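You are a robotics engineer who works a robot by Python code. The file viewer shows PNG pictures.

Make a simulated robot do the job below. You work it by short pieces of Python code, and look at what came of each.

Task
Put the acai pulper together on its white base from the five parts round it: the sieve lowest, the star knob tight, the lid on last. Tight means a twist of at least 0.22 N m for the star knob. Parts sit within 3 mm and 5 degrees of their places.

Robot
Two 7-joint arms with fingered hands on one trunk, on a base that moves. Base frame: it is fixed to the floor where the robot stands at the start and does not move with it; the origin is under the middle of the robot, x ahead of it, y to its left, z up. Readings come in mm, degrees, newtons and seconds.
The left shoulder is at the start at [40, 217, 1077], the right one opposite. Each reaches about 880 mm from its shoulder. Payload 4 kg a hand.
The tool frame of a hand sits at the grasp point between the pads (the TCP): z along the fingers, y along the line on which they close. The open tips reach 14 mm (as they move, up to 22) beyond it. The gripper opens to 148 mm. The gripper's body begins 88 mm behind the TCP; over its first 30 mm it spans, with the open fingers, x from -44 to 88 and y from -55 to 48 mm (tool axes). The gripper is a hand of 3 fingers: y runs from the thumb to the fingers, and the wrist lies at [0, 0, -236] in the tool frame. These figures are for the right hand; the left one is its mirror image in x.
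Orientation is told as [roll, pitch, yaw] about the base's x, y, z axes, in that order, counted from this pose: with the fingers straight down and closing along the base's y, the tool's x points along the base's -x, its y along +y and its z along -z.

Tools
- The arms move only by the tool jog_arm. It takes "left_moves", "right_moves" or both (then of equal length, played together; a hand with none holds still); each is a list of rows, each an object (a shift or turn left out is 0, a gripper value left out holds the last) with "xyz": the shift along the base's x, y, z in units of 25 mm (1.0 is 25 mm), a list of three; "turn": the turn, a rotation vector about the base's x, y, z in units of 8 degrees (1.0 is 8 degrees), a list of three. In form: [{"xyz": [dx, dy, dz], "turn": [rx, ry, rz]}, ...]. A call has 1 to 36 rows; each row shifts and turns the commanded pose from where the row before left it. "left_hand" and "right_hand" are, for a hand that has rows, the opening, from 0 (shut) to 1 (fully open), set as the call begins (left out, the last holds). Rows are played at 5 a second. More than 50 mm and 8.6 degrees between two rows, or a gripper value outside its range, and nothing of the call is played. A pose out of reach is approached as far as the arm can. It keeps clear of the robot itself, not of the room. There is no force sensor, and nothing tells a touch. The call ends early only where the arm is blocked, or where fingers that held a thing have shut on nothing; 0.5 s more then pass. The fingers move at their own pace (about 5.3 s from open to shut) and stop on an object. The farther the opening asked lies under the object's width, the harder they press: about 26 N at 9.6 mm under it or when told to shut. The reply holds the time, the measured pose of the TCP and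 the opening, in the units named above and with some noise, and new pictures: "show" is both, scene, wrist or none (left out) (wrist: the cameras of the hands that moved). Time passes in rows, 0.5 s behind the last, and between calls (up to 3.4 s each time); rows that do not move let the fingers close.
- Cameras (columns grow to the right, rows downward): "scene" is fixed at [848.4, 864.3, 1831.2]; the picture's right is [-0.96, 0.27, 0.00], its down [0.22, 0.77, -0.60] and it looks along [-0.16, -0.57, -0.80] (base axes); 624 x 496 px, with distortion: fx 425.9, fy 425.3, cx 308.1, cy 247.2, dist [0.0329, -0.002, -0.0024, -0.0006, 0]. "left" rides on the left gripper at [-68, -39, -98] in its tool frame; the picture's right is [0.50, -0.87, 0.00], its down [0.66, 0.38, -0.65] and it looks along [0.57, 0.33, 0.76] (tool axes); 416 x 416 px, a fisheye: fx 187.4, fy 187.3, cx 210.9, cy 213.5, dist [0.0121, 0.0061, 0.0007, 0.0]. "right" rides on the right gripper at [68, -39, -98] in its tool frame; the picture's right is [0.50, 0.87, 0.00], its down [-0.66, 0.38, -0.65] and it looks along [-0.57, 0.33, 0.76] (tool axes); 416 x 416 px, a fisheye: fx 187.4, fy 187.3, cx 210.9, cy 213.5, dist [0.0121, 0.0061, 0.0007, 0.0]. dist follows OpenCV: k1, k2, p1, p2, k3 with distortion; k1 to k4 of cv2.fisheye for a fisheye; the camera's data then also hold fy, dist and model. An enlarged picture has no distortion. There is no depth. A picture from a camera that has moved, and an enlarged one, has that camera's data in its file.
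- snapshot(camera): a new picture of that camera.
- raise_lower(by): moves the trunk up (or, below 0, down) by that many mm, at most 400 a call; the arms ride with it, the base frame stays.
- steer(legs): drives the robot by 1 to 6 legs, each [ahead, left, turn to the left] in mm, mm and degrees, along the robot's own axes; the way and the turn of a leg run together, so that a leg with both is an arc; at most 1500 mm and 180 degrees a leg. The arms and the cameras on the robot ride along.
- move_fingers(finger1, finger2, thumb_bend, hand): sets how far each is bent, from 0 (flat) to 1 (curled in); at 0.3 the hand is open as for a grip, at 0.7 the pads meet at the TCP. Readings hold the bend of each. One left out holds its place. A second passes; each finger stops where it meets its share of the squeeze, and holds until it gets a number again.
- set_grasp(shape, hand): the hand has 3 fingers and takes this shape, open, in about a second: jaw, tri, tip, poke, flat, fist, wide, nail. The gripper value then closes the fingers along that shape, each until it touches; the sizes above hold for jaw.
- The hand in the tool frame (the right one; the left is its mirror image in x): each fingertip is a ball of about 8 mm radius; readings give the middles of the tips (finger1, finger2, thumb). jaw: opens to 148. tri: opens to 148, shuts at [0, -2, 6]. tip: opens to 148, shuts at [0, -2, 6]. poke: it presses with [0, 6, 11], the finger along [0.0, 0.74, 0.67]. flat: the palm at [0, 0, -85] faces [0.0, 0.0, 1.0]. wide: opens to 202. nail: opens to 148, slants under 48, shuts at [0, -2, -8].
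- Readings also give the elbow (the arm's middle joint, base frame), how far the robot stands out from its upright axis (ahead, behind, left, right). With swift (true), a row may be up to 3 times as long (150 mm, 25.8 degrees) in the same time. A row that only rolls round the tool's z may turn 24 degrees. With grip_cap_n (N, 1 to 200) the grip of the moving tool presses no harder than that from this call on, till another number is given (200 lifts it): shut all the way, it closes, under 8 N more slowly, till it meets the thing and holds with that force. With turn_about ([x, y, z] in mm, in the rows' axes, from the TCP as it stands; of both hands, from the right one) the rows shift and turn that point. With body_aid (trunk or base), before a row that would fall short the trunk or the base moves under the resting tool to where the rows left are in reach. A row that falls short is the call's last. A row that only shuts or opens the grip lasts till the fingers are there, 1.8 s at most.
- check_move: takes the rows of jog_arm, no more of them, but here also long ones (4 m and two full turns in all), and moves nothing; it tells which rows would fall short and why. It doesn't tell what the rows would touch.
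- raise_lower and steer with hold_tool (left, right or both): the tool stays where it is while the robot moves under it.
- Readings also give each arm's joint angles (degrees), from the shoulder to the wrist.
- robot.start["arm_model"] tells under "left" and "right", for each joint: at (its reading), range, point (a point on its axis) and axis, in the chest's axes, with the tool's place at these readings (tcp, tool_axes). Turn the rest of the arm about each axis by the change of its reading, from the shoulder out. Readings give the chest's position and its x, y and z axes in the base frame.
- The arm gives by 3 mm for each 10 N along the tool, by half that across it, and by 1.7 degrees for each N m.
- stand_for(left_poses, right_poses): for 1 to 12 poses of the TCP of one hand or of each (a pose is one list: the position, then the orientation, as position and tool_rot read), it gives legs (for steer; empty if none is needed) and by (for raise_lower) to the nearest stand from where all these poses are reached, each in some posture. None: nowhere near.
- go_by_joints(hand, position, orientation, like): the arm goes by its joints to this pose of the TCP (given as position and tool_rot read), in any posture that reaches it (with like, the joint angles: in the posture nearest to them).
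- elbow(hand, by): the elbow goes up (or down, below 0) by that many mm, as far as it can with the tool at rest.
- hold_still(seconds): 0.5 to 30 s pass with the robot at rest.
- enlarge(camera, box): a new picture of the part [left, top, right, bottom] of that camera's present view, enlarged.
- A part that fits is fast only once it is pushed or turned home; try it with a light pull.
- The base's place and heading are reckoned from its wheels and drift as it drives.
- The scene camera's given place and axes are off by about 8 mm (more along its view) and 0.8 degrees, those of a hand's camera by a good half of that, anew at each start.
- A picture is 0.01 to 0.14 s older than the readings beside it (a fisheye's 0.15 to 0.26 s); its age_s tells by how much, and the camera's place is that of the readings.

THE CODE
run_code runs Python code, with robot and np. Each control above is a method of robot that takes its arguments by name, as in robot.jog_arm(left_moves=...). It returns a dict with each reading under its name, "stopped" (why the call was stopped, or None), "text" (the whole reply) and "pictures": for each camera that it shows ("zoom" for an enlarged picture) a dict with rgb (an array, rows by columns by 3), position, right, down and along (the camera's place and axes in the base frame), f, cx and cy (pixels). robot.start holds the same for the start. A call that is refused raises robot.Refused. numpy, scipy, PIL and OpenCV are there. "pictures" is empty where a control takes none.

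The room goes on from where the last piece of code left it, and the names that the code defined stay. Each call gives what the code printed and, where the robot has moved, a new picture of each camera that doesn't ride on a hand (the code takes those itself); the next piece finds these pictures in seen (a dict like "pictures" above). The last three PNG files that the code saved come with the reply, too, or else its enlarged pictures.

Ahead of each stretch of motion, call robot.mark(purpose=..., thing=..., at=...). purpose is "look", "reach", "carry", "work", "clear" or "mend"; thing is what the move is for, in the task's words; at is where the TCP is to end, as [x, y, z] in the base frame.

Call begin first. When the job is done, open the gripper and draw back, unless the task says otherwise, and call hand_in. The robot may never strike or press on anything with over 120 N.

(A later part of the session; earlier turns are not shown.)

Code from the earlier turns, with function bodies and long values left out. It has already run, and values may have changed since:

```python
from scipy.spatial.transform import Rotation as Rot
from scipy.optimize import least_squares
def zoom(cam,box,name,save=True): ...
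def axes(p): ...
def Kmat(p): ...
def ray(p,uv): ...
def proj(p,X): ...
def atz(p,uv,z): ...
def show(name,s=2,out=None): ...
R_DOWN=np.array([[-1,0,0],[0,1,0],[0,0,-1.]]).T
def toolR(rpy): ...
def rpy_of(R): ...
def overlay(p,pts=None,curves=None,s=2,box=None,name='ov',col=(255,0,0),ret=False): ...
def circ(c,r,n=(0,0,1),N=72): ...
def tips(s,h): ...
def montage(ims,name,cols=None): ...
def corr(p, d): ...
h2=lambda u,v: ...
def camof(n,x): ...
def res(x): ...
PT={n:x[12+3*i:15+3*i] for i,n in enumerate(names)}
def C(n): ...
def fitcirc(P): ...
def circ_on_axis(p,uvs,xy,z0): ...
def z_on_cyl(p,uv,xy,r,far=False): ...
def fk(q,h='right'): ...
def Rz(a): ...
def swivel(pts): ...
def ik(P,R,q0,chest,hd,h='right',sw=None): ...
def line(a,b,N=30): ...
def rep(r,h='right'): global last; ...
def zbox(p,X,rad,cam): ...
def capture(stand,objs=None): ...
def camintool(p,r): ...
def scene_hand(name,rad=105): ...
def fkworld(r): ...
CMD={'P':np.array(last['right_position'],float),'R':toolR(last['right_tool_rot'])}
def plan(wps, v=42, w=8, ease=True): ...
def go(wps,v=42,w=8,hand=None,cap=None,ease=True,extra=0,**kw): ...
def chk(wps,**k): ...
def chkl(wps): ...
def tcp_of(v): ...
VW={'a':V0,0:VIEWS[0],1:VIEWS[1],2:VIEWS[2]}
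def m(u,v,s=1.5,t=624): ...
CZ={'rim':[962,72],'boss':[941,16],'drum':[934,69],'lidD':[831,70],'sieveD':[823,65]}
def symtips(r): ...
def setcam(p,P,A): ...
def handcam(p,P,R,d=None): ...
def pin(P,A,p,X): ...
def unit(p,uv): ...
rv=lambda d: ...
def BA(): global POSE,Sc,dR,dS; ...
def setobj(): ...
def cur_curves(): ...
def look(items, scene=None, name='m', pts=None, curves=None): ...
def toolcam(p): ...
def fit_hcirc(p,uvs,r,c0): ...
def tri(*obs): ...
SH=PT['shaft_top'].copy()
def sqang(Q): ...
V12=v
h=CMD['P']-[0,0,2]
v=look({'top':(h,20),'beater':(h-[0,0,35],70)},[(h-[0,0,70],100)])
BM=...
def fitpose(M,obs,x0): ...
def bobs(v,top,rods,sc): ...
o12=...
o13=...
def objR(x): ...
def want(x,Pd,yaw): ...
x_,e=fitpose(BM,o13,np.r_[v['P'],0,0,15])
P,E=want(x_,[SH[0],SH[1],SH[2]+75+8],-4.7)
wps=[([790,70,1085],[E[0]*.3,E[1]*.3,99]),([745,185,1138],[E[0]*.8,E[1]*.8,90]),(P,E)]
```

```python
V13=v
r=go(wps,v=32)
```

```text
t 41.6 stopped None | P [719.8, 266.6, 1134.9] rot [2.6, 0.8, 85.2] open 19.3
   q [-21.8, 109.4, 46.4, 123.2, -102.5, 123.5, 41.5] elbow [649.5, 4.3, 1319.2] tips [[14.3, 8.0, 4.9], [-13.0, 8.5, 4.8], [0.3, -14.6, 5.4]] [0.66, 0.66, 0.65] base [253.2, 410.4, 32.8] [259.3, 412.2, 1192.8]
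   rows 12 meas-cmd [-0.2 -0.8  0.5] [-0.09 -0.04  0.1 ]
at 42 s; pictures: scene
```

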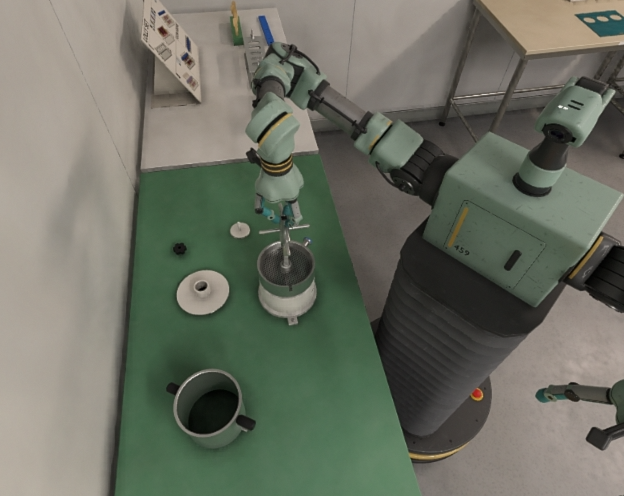

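```python
h=CMD['P']-[0,0,2]
xb=np.array([SH[0],SH[1],SH[2]+83,0,0,-4.7])
def bpts(x): return x[:3]+np.array(list(BM.values()))@objR(x).T
v=look({'top':(h,20),'beater':(h-[0,0,35],70)},[(h-[0,0,45],70),(SH+[0,0,5],22)],pts=list(bpts(xb))+[SH])
v2=look({'low':(SH+[0,0,0],24)},[],name='m2',curves=[circ(SH+[0,0,8],11.2),line(SH,SH-[0,0,80])])
```

```text
view 14 tcp [ 720.28  266.43 1134.68] [ 2.59  0.78 85.17] cmd [ 720.    267.39 1134.37] [ 2.64362644  0.71015953 85.09804655]
view 15 tcp [ 720.28  266.43 1134.68] [ 2.59  0.78 85.17] cmd [ 720.    267.39 1134.37] [ 2.64362644  0.71015953 85.09804655]
at 42 s; pictures: m.png, m2.png
```

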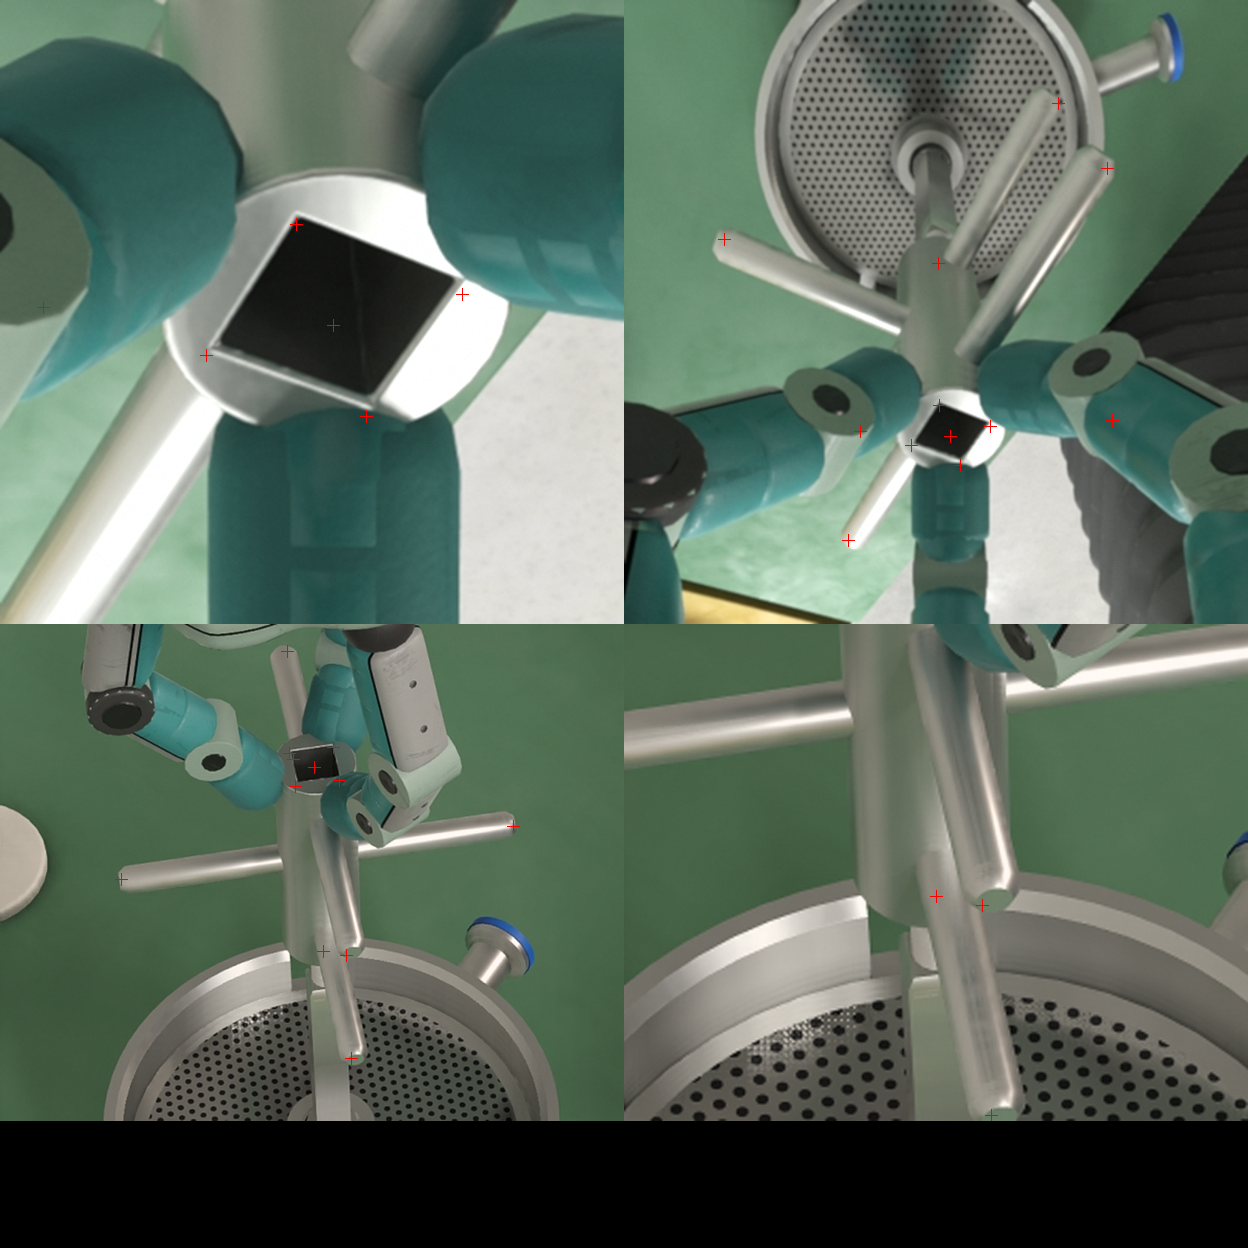

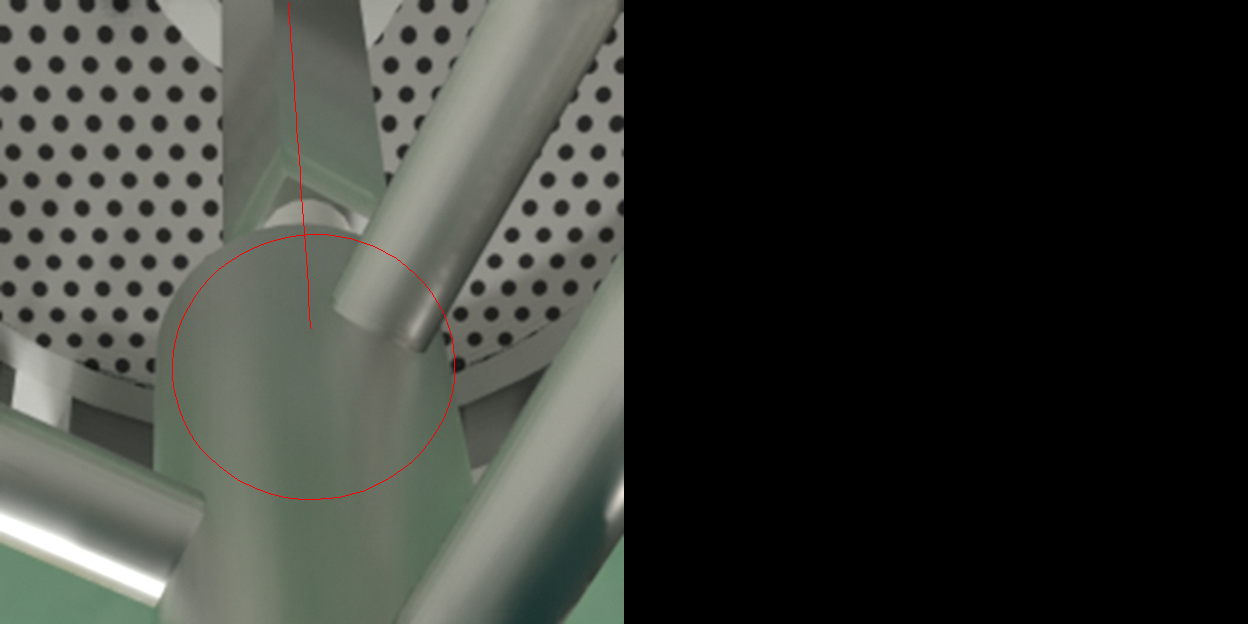

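```python
o=bobs(v,[(295,208),(468,277),(378,404),(208,347)],{'T-':(1101,153),'B-':(1047,93),'M+':(717,245),'T+':(851,543)},{'T-':(281,648),'M-':(514,823),'M+':(120,879),'T+':(352,951),'B+':(357,1057),'top':(315,764)})
x_,e=fitpose(BM,o,xb);print(x_,e,'bottom',x_[:3]+objR(x_)@[0,0,-75]-SH)
x2,e=fitpose(BM,o[:8],xb);print(x2,e,'bottom',x2[:3]+objR(x2)@[0,0,-75]-SH)
for vv,xx in((V13,fitpose(BM,o13,np.r_[V13['P'],0,0,15])[0]),(v,x_)):
    print('in hand',(vv['R'].T@(xx[:3]-vv['P'])).round(2),Rot.from_matrix(R_DOWN@vv['R'].T@objR(xx)@Rz(90)).as_euler('xyz',degrees=True).round(2))
cb=x_[:3]+objR(x_)@[0,0,-75]
montage([overlay(v2['c']['low'],None,[circ(cb,11.2)],s=1.5,ret=True),overlay(v['s'][1],None,[circ(cb,11.2),circ(SH-[0,0,14],4)],s=1,ret=True)],'m')
```

```text
[ 7.19030e+02  2.65930e+02  1.13305e+03  1.06000e+00 -5.80000e-01
 -2.89000e+00] 1.7 bottom [1.02450435 0.10482639 8.20124713]
[ 7.19370e+02  2.65310e+02  1.13386e+03  1.26000e+00 -7.10000e-01
 -2.90000e+00] 1.4 bottom [ 1.53456834 -0.25342801  9.01846199]
in hand [0.37 0.82 1.12] [-2.89 -0.57  0.04]
in hand [0.58 1.13 1.69] [-3.14 -1.77  2.04]
at 42 s; pictures: m.png
```

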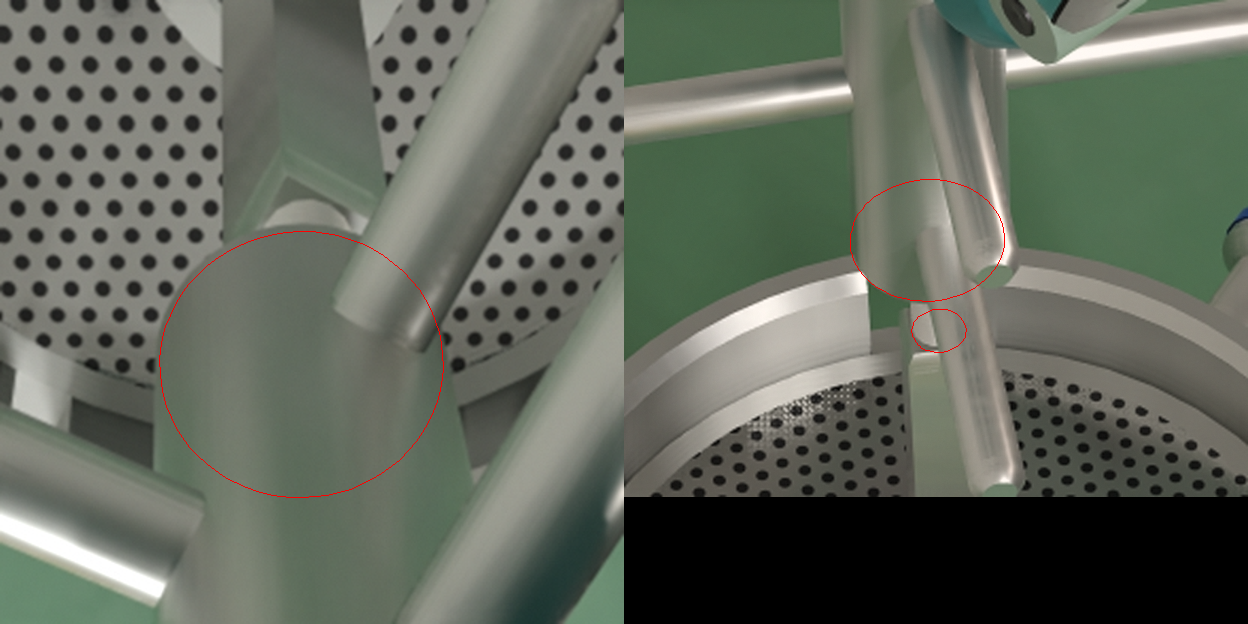

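```python
P,E=want(x_,[SH[0]+.3,SH[1],SH[2]+75+3],-4.7);print(P,E)
rows1,P1,R1,E1=plan([(P,E)],v=4,w=1.5)
r=go([(P,E),(P-[0,0,22],None)],v=3,w=1.2)
```

```text
[ 720.09358127  268.66119632 1129.14601161] [ 3.13107413  1.81581734 83.29342587]
t 44.2 stopped None | P [718.2, 269.3, 1112.3] rot [3.2, 1.6, 83.2] open 19.4
   q [-24.7, 108.9, 45.6, 124.8, -102.6, 119.9, 46.2] elbow [655.0, 3.9, 1310.3] tips [[14.1, 8.6, 5.0], [-13.0, 8.5, 4.8], [0.1, -13.8, 4.7]] [0.66, 0.66, 0.65] base [253.2, 410.4, 32.8] [257.5, 411.9, 1192.4]
   rows 11 meas-cmd [-1.9  0.6  5.2] [ 0.22  0.04 -0.1 ]
at 44 s; pictures: scene
```

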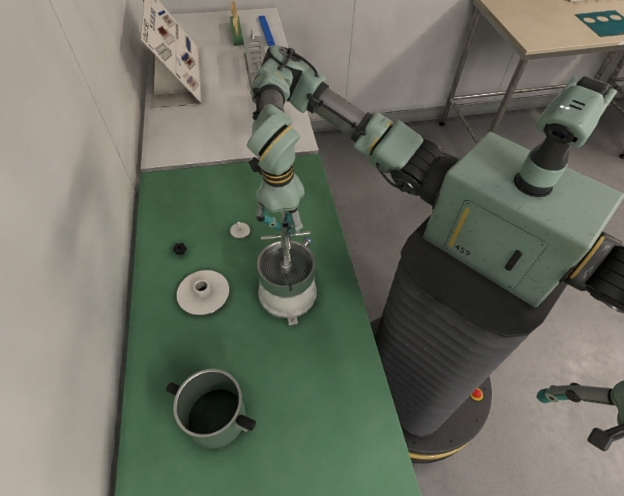

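```python
h=CMD['P']-[0,0,2]
xb=np.array([SH[0],SH[1],SH[2]+56,0,0,-4.7])
v=look({'top':(h,20),'beater':(h-[0,0,35],70)},[(h-[0,0,45],70),(SH+[0,0,-15],22)],pts=list(bpts(xb)))
```

```text
view 16 tcp [ 717.97  269.72 1112.39] [ 3.18  1.59 83.27] cmd [ 720.09  268.66 1107.15] [ 3.13107413  1.81581734 83.29342587]
at 44 s; pictures: m.png
```

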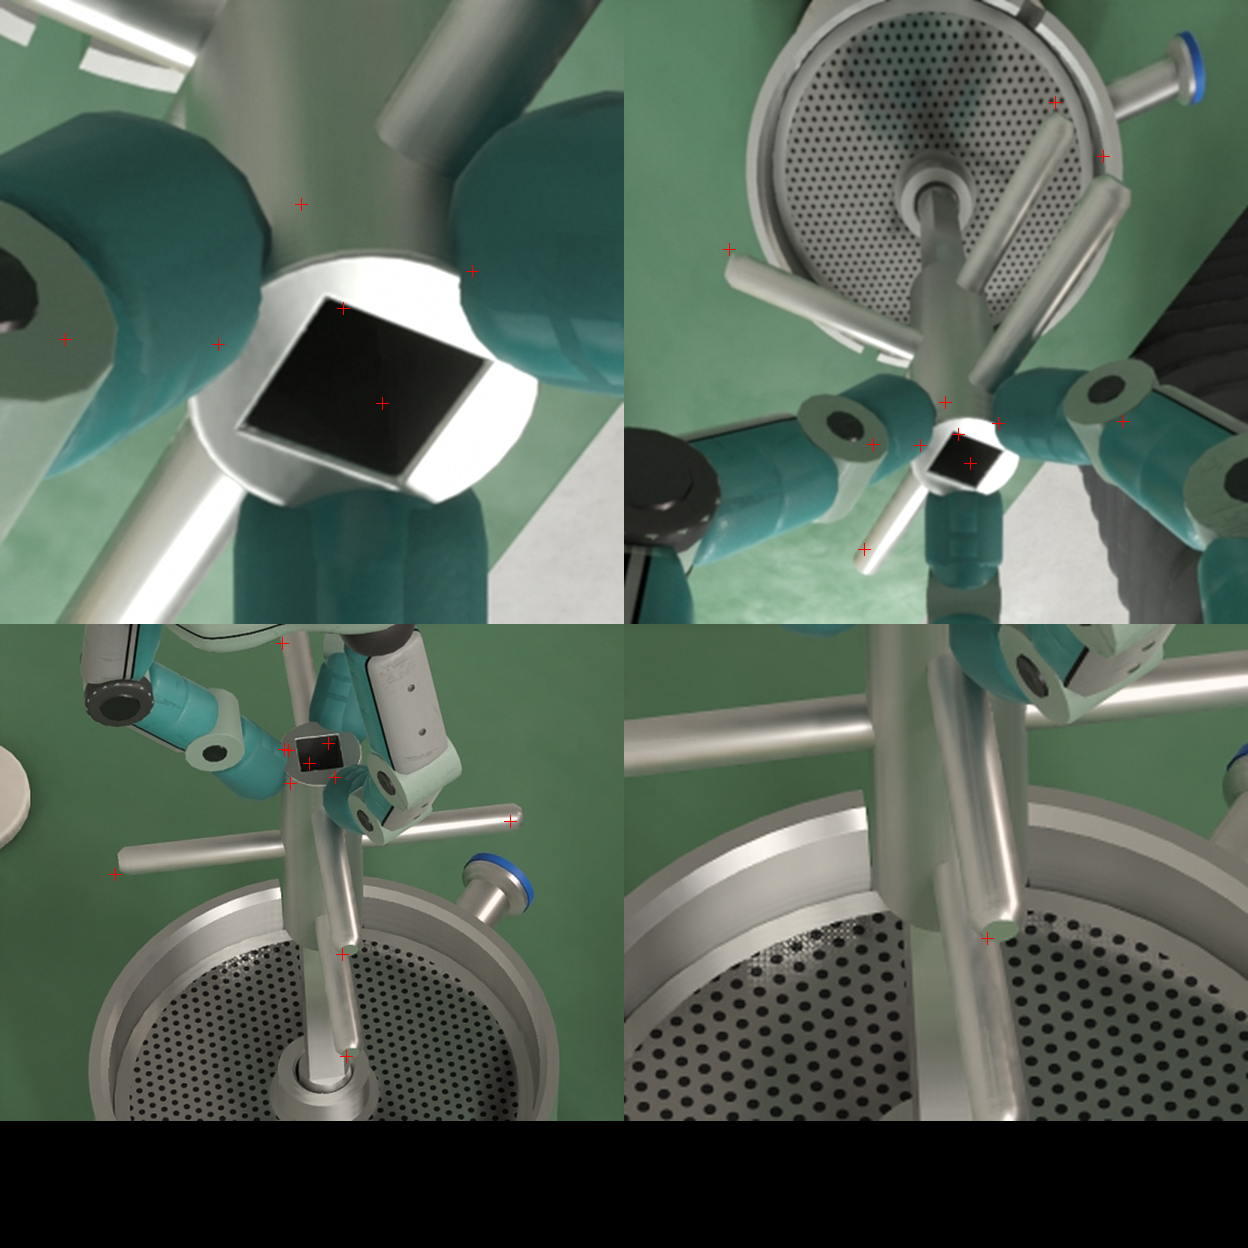

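```python
o=bobs(v,[(326,289),(499,359),(405,487),(234,431)],{'T-':(1117,181),'B-':(1063,116),'M+':(728,266),'T+':(863,567)},{'M-':(520,815),'M+':(119,861),'T+':(349,949),'B+':(348,1053),'top':(319,753)})
x_,e=fitpose(BM,o,xb);print(x_,e,'bottom',x_[:3]+objR(x_)@[0,0,-75]-SH)
x2,e=fitpose(BM,o[:8],xb);print(x2,e,'bottom',x2[:3]+objR(x2)@[0,0,-75]-SH)
print('in hand',(v['R'].T@(x_[:3]-v['P'])).round(2),Rot.from_matrix(R_DOWN@v['R'].T@objR(x_)@Rz(90)).as_euler('xyz',degrees=True).round(2))
def sqedges(w=5.2,z0=-16,z1=-60): return [line(SH+Rz(-4.7)@[a*w,b*w,z0],SH+Rz(-4.7)@[a*w,b*w,z1],2) for a in(1,-1) for b in(1,-1)]
v2=look({'low':(SH+[0,0,-20],20)},[(SH+[0,0,-20],16)],name='m2',curves=[circ(SH+[0,0,-15],11.2)]+sqedges())
def enh(p,s):
    a=p['rgb'].astype(float);lo,hi=np.percentile(a,[3,90]);q=dict(p);q['rgb']=np.clip((a-lo)/(hi-lo)*255,0,255).astype(np.uint8);return overlay(q,s=s,ret=True)
montage([enh(v2['z']['low'],1.5),enh(v2['s'][0],1)],'m')
```

```text
[ 7.16720e+02  2.69130e+02  1.11162e+03 -4.90000e-01 -8.80000e-01
 -5.41000e+00] 2.0 bottom [ -0.89274109   1.2759681  -13.23384134]
[ 7.17040e+02  2.68510e+02  1.11245e+03 -3.90000e-01 -7.90000e-01
 -5.38000e+00] 1.5 bottom [ -0.69052013   0.78686392 -12.40656325]
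in hand [0.71 1.13 0.85] [-4.14 -1.11  1.38]
view 17 tcp [ 717.97  269.72 1112.39] [ 3.18  1.59 83.27] cmd [ 720.09  268.66 1107.15] [ 3.13107413  1.81581734 83.29342587]
at 44 s; pictures: m2.png, m.png
```

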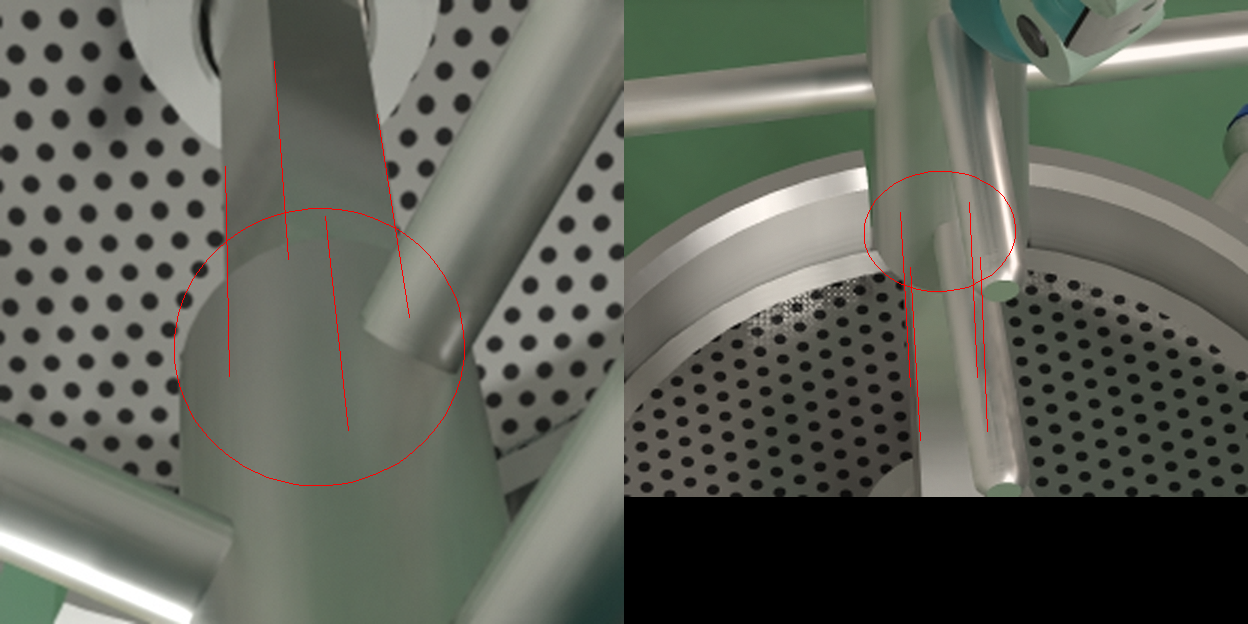

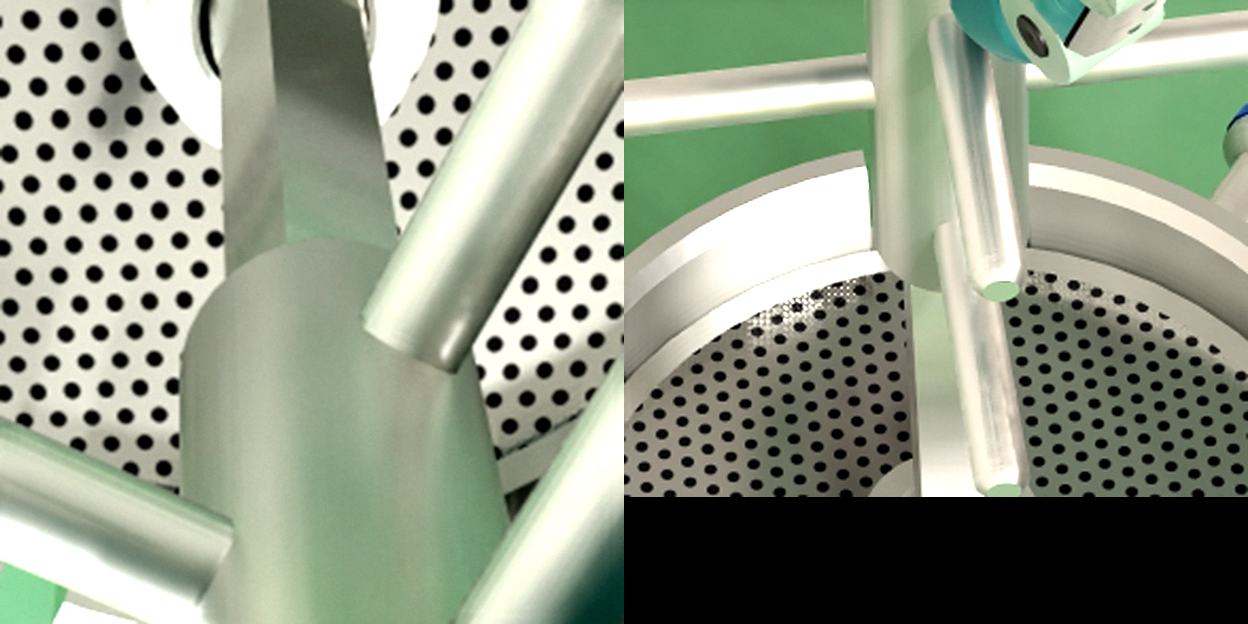

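```python
robot.mark(purpose='mend',thing='beater',at=[float(SH[0]),float(SH[1]),1114])
c=CMD['P'].copy()
r=go([(c+[0.3,-0.4,5],None),(c+[0.8,-1.1,6.5],None)],v=4,ease=False)
```

```text
t 45.2 stopped None | P [719.7, 267.0, 1111.2] rot [3.4, 1.7, 83.3] open 19.1
   q [-25.9, 108.1, 47.5, 124.8, -103.8, 121.9, 45.3] elbow [655.6, 3.3, 1304.9] tips [[13.8, 8.2, 4.5], [-13.0, 8.5, 4.8], [0.2, -15.3, 5.4]] [0.66, 0.66, 0.65] base [253.2, 410.4, 32.8] [259.6, 411.8, 1192.3]
   rows 2 meas-cmd [-1.2 -0.6 -2.4] [ 0.15  0.25 -0.  ]
at 45 s; pictures: scene
```

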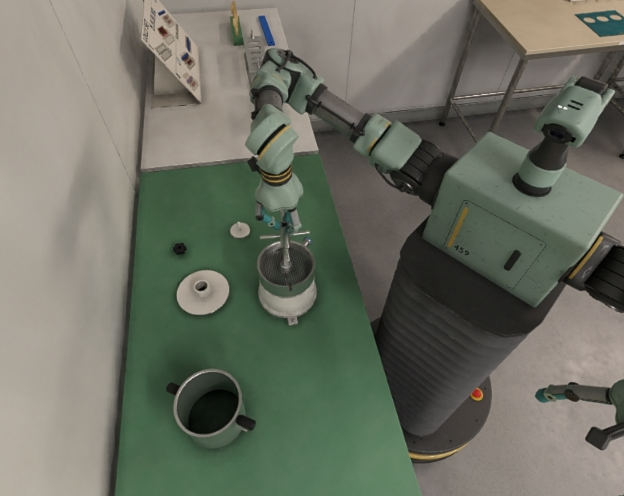

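```python
h=CMD['P']-[0,0,2]
xb=np.array([SH[0],SH[1],SH[2]+63,0,0,-4.7])
v=look({'top':(h,20),'beater':(h-[0,0,35],70)},[(h-[0,0,45],70)],pts=list(bpts(xb)))
v2=look({'low':(SH+[0,0,-20],20)},[(SH+[0,0,-20],16)],name='m2',curves=[circ(SH+[0,0,-12],11.3)]+sqedges())
```

```text
view 18 tcp [ 720.13  267.31 1111.82] [ 3.38  1.66 83.3 ] cmd [ 720.89  267.56 1113.65] [ 3.13107413  1.81581734 83.29342587]
view 19 tcp [ 720.13  267.31 1111.82] [ 3.38  1.66 83.3 ] cmd [ 720.89  267.56 1113.65] [ 3.13107413  1.81581734 83.29342587]
at 45 s; pictures: m.png, m2.png
```

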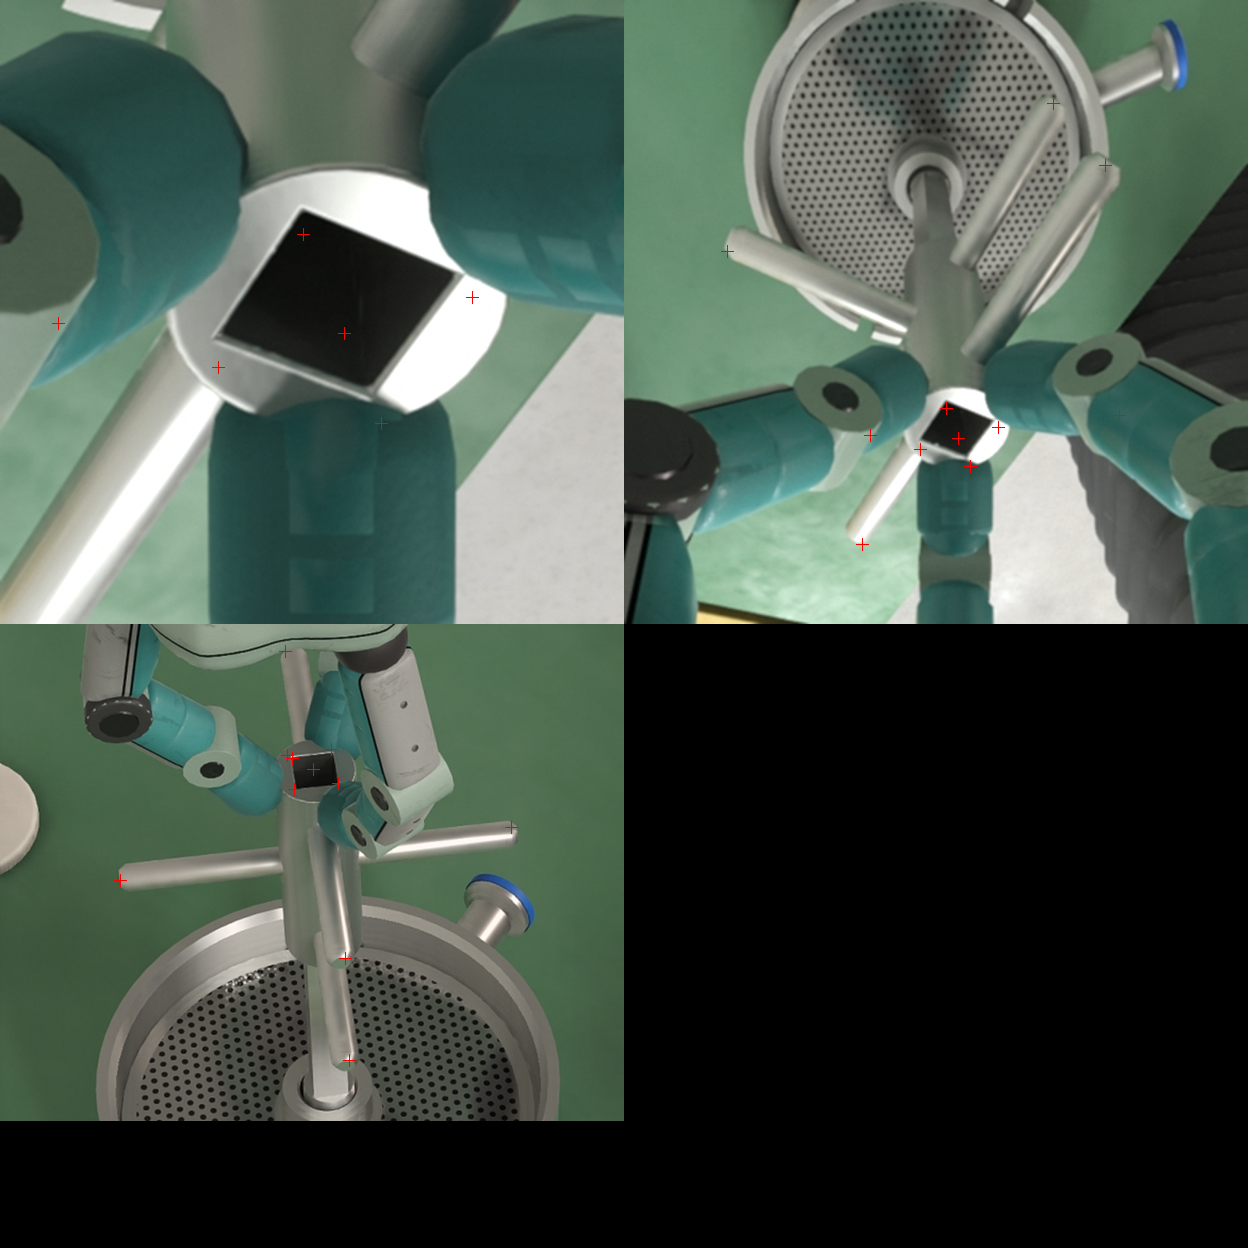

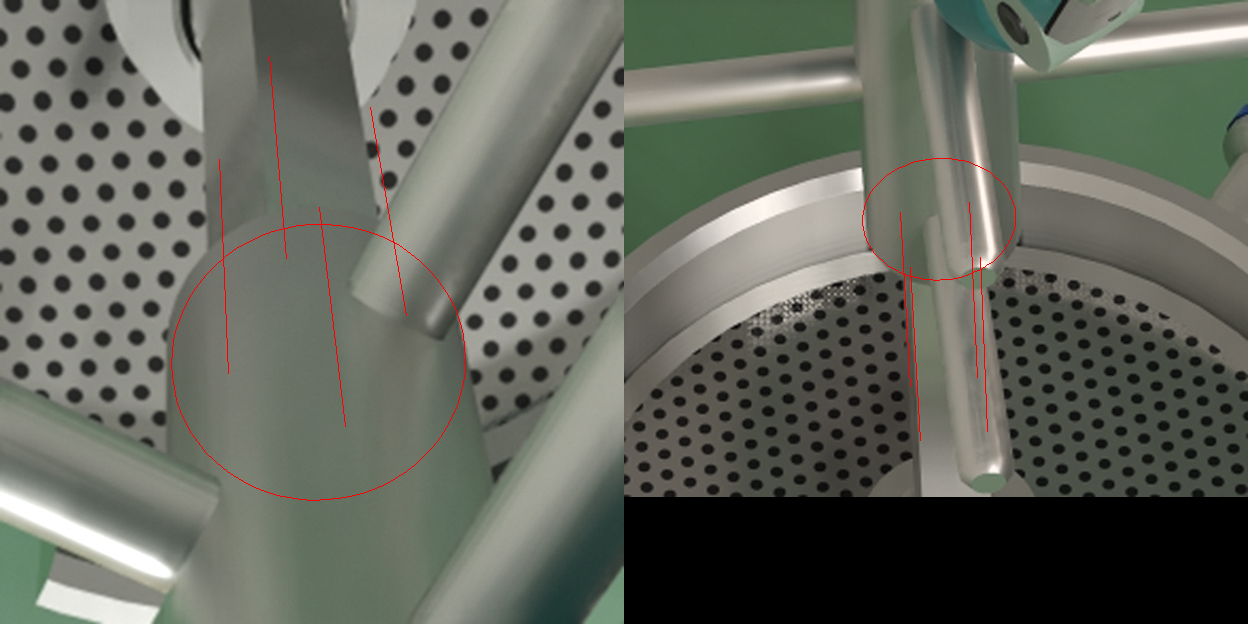

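```python
def shifted(p,d): q=dict(p);q['position']=p['position']+d;return q
def linedist(p,uv,a,b):
    d=ray(p,uv);nn=np.cross(d,np.array(b)-a);nn/=np.linalg.norm(nn);return (a-p['position'])@nn
def circdist(p,uvs,c,r):
    P=np.atleast_2d(atz(p,uvs,c[2]));return np.hypot(*(P[:,:2]-c[:2]).T)-r
ed=sqedges()
def f(d):
    p=shifted(v2['c']['low'],d);q=shifted(v['c']['beater'],d)
    r=[linedist(p,m(205,160),*ed[0])/.15,linedist(p,m(262,130),*ed[1])/.15,linedist(p,m(367,160),*ed[3])/.15]
    return np.r_[r,circdist(q,[m(743,160),m(1109,140),m(830,319),m(1050,300),m(800,24)],np.r_[SH[:2],CZ['rim'][0]],72)/.6,d/.7]
s=least_squares(f,np.zeros(3));print(s.x.round(2),s.fun.round(1))
vv=dict(v);vv['c']={k:shifted(p,s.x) for k,p in v['c'].items()}
o=bobs(vv,[(301,203),(467,273),(375,400),(209,339)],{'T-':(1108,160),'B-':(1055,99),'M+':(729,237),'T+':(852,536)},{'M-':(515,833),'M+':(120,877),'T+':(340,963),'B+':(344,1066),'top':(315,770)})
x_,e=fitpose(BM,o,xb);print(x_,e,'bottom',x_[:3]+objR(x_)@[0,0,-75]-SH)
x2,e=fitpose(BM,o[:8],xb);print(x2,e,'bottom',x2[:3]+objR(x2)@[0,0,-75]-SH)
```

```text
[-0.94 -0.7   0.21] [ 1.3 -0.3 -0.6  0.8  0.  -0.2 -0.5 -2.  -1.3 -1.   0.3]
[ 7.1826e+02  2.6610e+02  1.1110e+03  2.1000e-01 -2.3000e-01 -6.5000e+00] 2.5 bottom [ -0.20350452  -0.83774248 -13.86432158]
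[ 7.18680e+02  2.65290e+02  1.11209e+03  3.40000e-01 -1.70000e-01
 -6.51000e+00] 1.8 bottom [  0.13795425  -1.47757487 -12.77377898]
at 45 s; pictures: none, as the robot has not moved
```

```python
robot.mark(purpose='carry',thing='beater',at=[float(SH[0]),float(SH[1]),1038])
c=CMD['P']+[0.5,0.6,0];E=CMD['E']+[0,0,1.8]
r=go([(c,E),(c-[0,0,7],None)],v=2.5,w=1.9,ease=False)
```

```text
t 46.6 stopped None | P [719.2, 267.3, 1106.4] rot [3.4, 1.7, 84.7] open 19.1
   q [-26.6, 108.0, 47.0, 125.1, -104.0, 120.7, 44.5] elbow [656.4, 5.5, 1300.7] tips [[13.8, 8.2, 4.5], [-13.0, 8.5, 4.8], [0.2, -15.3, 5.4]] [0.66, 0.66, 0.65] base [253.2, 410.4, 32.8] [259.3, 412.1, 1192.3]
   rows 4 meas-cmd [-2.2 -0.9 -0.2] [ 0.14  0.26 -0.4 ]
at 47 s; pictures: scene
```

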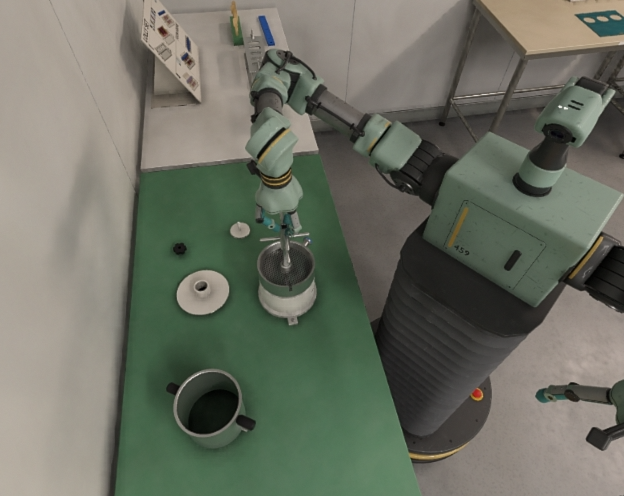

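```python
c=CMD['P'].copy()
r=go([([c[0],c[1],1036.5],None)],v=8)
```

```text
t 49.2 stopped None | P [720.3, 267.3, 1039.5] rot [3.4, 1.8, 84.8] open 19.2
   q [-33.7, 104.7, 43.1, 130.0, -107.6, 109.9, 51.5] elbow [663.9, -0.5, 1273.7] tips [[13.8, 8.2, 4.5], [-14.2, 8.4, 5.4], [0.2, -15.3, 5.4]] [0.66, 0.66, 0.65] base [253.2, 410.4, 32.8] [258.6, 411.1, 1192.5]
   rows 10 meas-cmd [-1.1 -0.9  3. ] [ 0.04  0.27 -0.3 ]
at 49 s; pictures: scene
```

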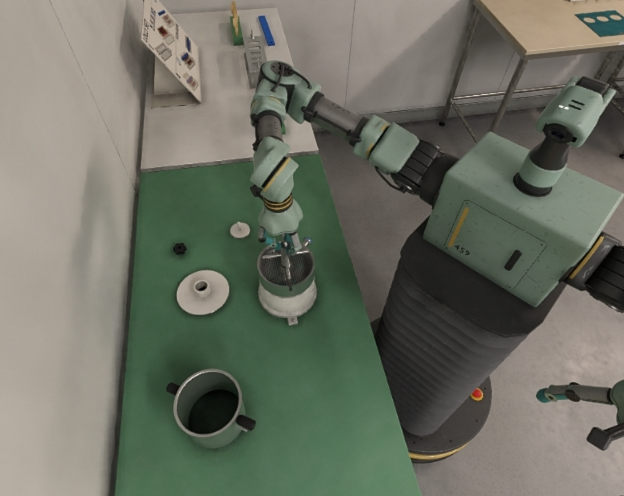

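```python
h=CMD['P']-[0,0,2]
xb=np.array([SH[0],SH[1],1035.5,0,0,-4.7])
v=look({'top':(h+[0,0,5],22),'beater':(h-[0,0,35],70)},[(h-[0,0,45],70),(h-[0,0,75],25)],pts=list(bpts(xb)))
```

```text
view 20 tcp [ 720.72  267.2  1039.48] [ 3.37  1.73 84.82] cmd [ 721.39  268.16 1036.5 ] [ 3.13107413  1.81581734 85.09342587]
at 49 s; pictures: m.png
```

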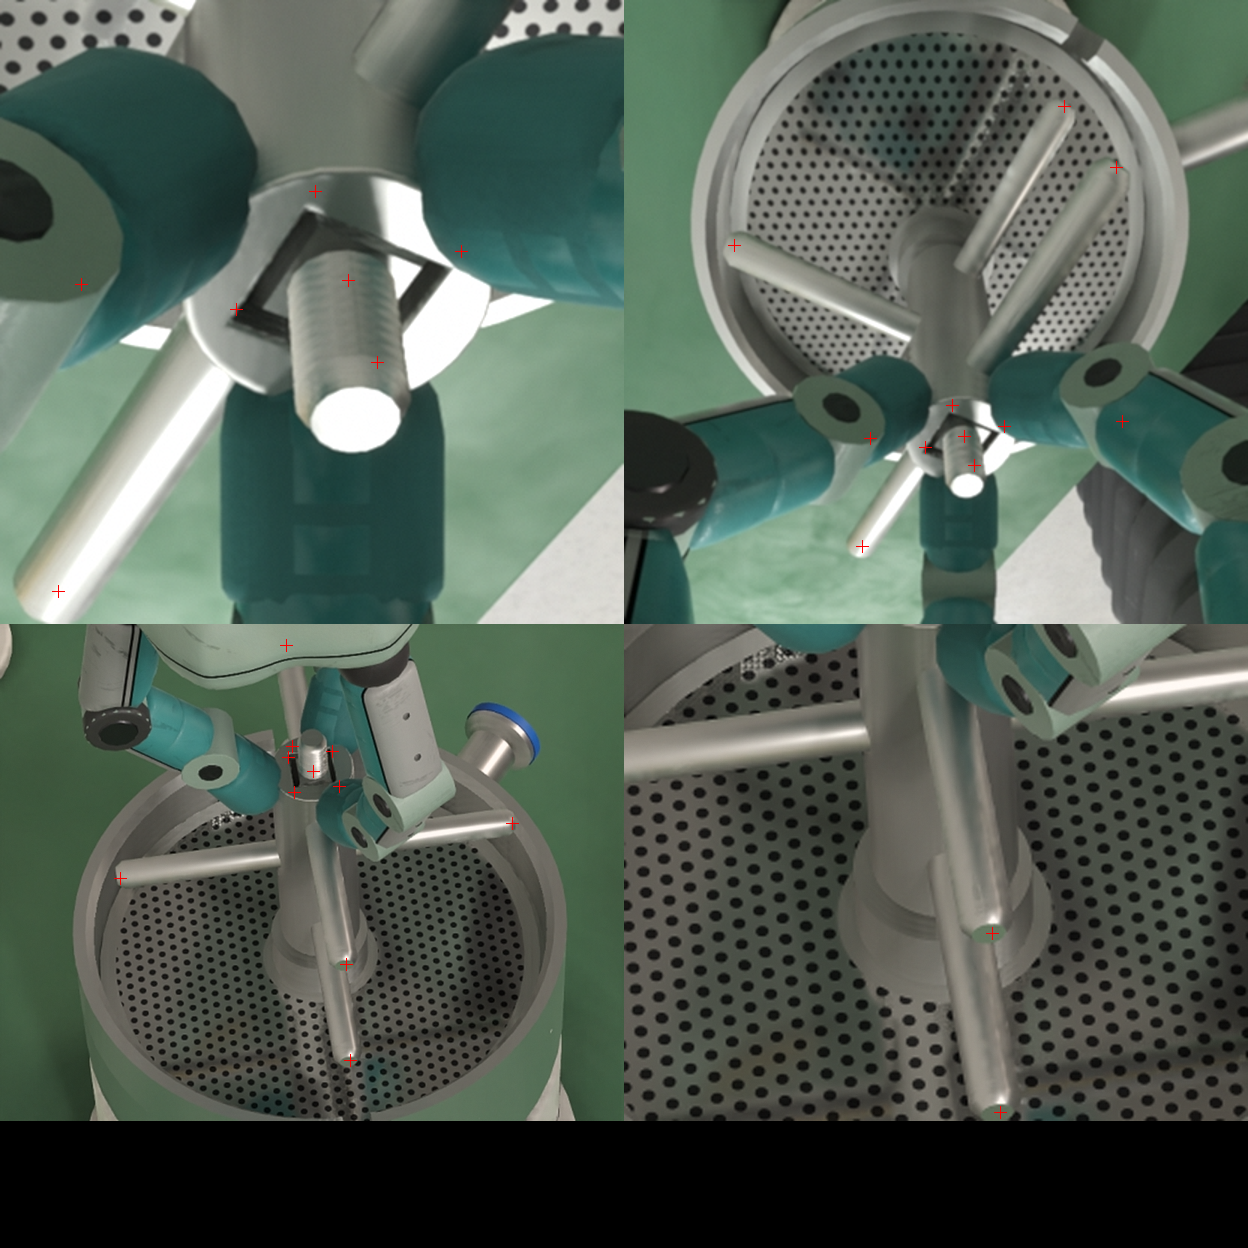

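```python
KN=PT['knob'].copy()
KP=[(331,145),(371,156),(402,193),(405,229),(374,272),(335,294),(274,305),(235,294),(202,257),(202,221),(233,177),(271,153)]
K=atz(C('s_knob'),KP,KN[2]);d=K[:,:2]-K[:,:2].mean(0);a=np.arctan2(d[:,1],d[:,0]);mid=np.angle(np.exp(1j*a[0::2])+np.exp(1j*a[1::2]));lobe=np.degrees(np.angle(np.exp(6j*mid).mean()))/6
print('lobe',lobe,np.hypot(*d.T).mean())
yk=180+lobe
c=CMD['P'].copy()
wps=[([c[0],c[1],1068],None),([750,245,1082],[2,1,100]),([900,125,1000],[0,0,145]),([KN[0]-3,KN[1]+2,900],[0,0,yk-3]),([KN[0],KN[1],872],[0,0,yk])]
chk(wps+[([KN[0],KN[1],841],None)],v=38)
robot.mark(purpose='clear',thing='beater',at=[float(c[0]),float(c[1]),1068])
r=rep(robot.jog_arm(right_moves=[{'xyz':[0,0,.06]},{'xyz':[0,0,.05]}],right_hand=52/148));CMD['P']=CMD['P']+[0,0,2.75]
```

```text
lobe -3.9017184616534863 18.360508574370893
right hand would fall short: row 15, 16 (row 15: joint 1 at its end (1 is at the shoulder); short by 30.0 mm and 2.0 degrees; another posture of the arm reaches the last pose; with body_aid the robot looks for a place from which the rows are in reach)
right fingertips at the last pose, as now bent (base frame): [[1001.0, 44.0, 836.0], [973.0, 46.0, 836.0], [989.0, 68.0, 836.0]]
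t 50.2 stopped None | P [720.0, 267.7, 1038.9] rot [3.5, 1.7, 84.8] open 45.9
   q [-33.7, 104.9, 43.1, 129.9, -107.4, 109.9, 51.6] elbow [665.8, 2.3, 1278.5] tips [[27.7, 15.3, 5.5], [-25.4, 15.1, 6.1], [0.7, -31.0, 6.0]] [0.58, 0.58, 0.58] base [253.2, 410.4, 32.8] [258.3, 411.4, 1192.7]
at 50 s; pictures: scene
```

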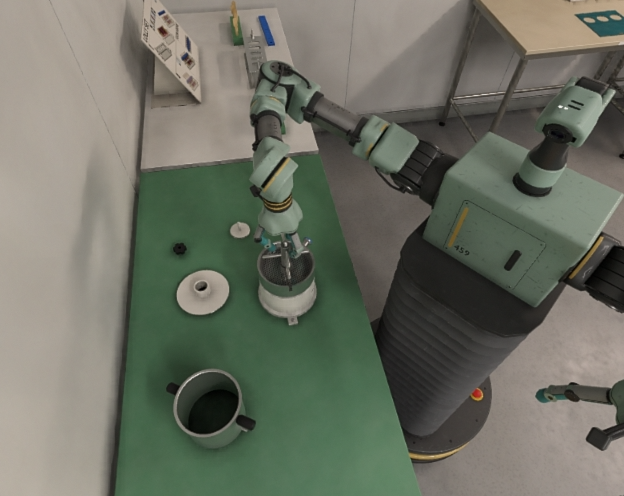

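```python
c=CMD['P'].copy()
def chk1(wps,**k):
    rows=plan(wps,**k)[0];return robot.check_move(right_moves=rows)['text'].split('\n')[0][:150]
endp=[([KN[0]-4,KN[1],900],[0,0,yk-3]),([KN[0],KN[1],872],[0,0,yk]),([KN[0],KN[1],841],None)]
for mid_ in ([[750,245,1082],[860,110,1000]],[[735,235,1078],[800,120,1000]],[[730,235,1078],[770,130,1000],[880,70,940]],[[728,235,1078],[760,100,1020],[880,50,950]],[[728,235,1078],[780,50,1020],[880,30,950]]):
    w_=[([c[0],c[1],1068],None)]+[(p_,[0,0,85+(yk-85)*(i+.6)/(len(mid_)+.6)]) for i,p_ in enumerate(mid_)]+endp
    print(mid_,chk1(w_,v=38))
```

```text
[[750, 245, 1082], [860, 110, 1000]] right hand would fall short: row 15, 16 (row 15: joint 1 at its end (1 is at the shoulder); short by 27.0 mm and 2.0 degrees; another posture of the a
[[735, 235, 1078], [800, 120, 1000]] every row is in reach
[[730, 235, 1078], [770, 130, 1000], [880, 70, 940]] every row is in reach
[[728, 235, 1078], [760, 100, 1020], [880, 50, 950]] every row is in reach
[[728, 235, 1078], [780, 50, 1020], [880, 30, 950]] every row is in reach
at 50 s; pictures: scene
```

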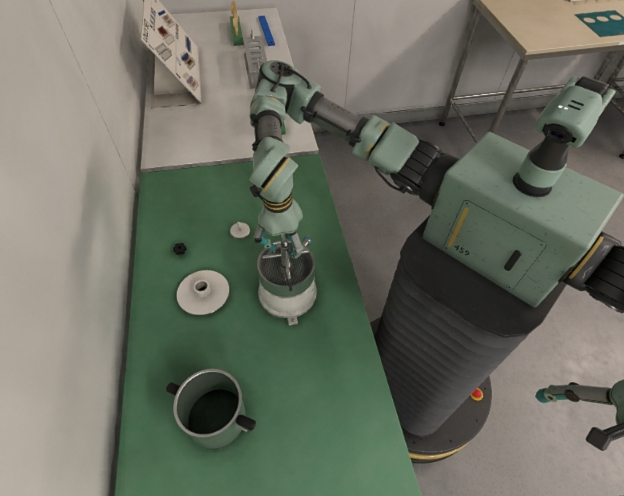

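```python
mid_=[[735,235,1078],[800,120,1000]]
w_=[([c[0],c[1],1068],None)]+[(p_,[0,0,85+(yk-85)*(i+.6)/(len(mid_)+.6)]) for i,p_ in enumerate(mid_)]+endp
print(chk1(w_+[([KN[0],KN[1],870],None),([820,170,1060],[0,0,230]),([SH[0],SH[1],1080],[0,0,270])],v=38))
print(chk1(w_[:-1],v=38))
robot.mark(purpose='reach',thing='star knob',at=[float(KN[0]),float(KN[1]),841])
r=go(w_[:-1],v=38)
```

```text
every row is in reach
every row is in reach
t 55.4 stopped None | P [986.8, 52.5, 870.0] rot [-0.1, -0.2, 176.1] open 51.4
   q [55.1, 67.4, -44.9, 46.0, -142.8, 109.3, -115.0] elbow [703.7, 53.2, 1118.1] tips [[29.8, 17.3, 5.7], [-29.0, 16.6, 5.7], [-0.2, -34.5, 6.6]] [0.56, 0.56, 0.56] base [253.2, 410.3, 32.8] [259.8, 411.5, 1192.1]
   rows 16 meas-cmd [-2.4 -0.8 -2. ] [0.11 0.19 0.  ]
at 55 s; pictures: scene
```

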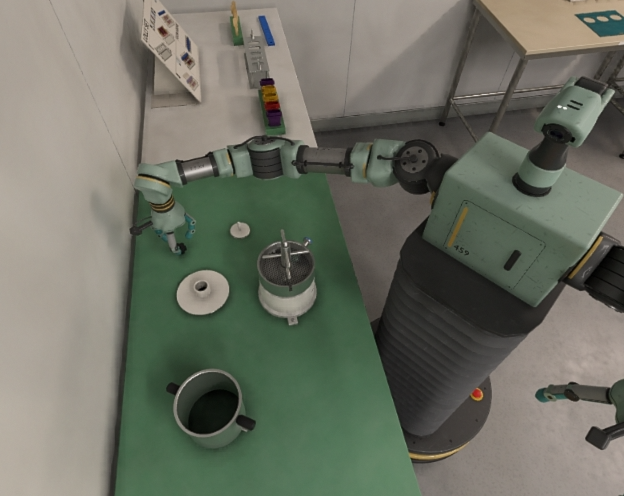

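```python
v=look({'knob':(KN-[0,0,5],26)},[(KN+[0,0,15],50)],pts=[KN])
```

```text
view 21 tcp [987.36  52.8  870.95] [-6.0000e-02 -2.0000e-01  1.7612e+02] cmd [989.2   53.34 872.  ] [  0.           0.         176.09828154]
at 55 s; pictures: m.png
```

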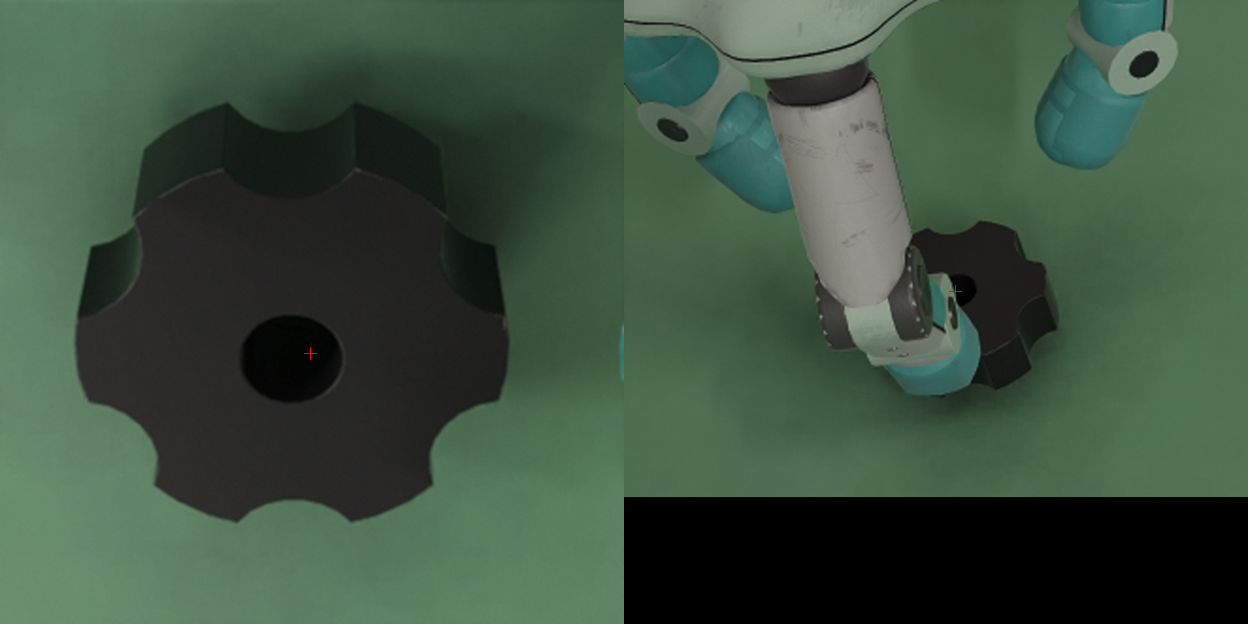

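```python
V21=v
KC=[(222,168),(134,218),(77,318),(89,402),(154,486),(238,522),(352,522),(433,485),(499,400),(507,316),(448,218),(356,168)]
for z in(840.5,841.6,843):
    K=atz(v['c']['knob'],[m(*u) for u in KC],z);cc,rr=fitcirc(K);d=K[:,:2]-K[:,:2].mean(0);print(z,cc,rr,np.degrees(np.arctan2(d[:,1],d[:,0])).round(1))
K=atz(v['c']['knob'],[m(*u) for u in KC],841.6);kc=K.mean(0)
print('star bottom',z_on_cyl(v['c']['knob'],m(229,102),kc[:2],18.5),'hole',np.linalg.norm(atz(v['c']['knob'],m(240,359),841.6)-atz(v['c']['knob'],m(345,359),841.6)))
print(kc,kc-v['P'])
p=handcam(VW[3]['z']['knob'],*POSE[3])
montage([overlay(p,None,[circ(KN-[0,0,hh],rr) for hh,rr in((20,12),(12,18.5),(0,18.5))],s=2.5,ret=True)],'m')
```

```text
840.5 [987.3  54.1] 18.4 [  42.9   69.4  103.2  129.7  162.7 -170.4 -137.1 -110.5  -76.9  -50.6
  -17.4    9.7]
841.6 [988.   54.4] 18.24 [  42.9   69.4  103.2  129.7  162.7 -170.4 -137.1 -110.5  -76.9  -50.6
  -17.4    9.7]
843 [988.8  54.7] 18.03 [  42.9   69.4  103.2  129.7  162.7 -170.4 -137.1 -110.5  -76.9  -50.6
  -17.4    9.7]
star bottom [1001.6   66.8  830.2] hole 8.891576610993987
[987.95956581  54.36615744 841.6       ] [  0.59800105   1.56746932 -29.3490801 ]
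at 55 s; pictures: m.png
```

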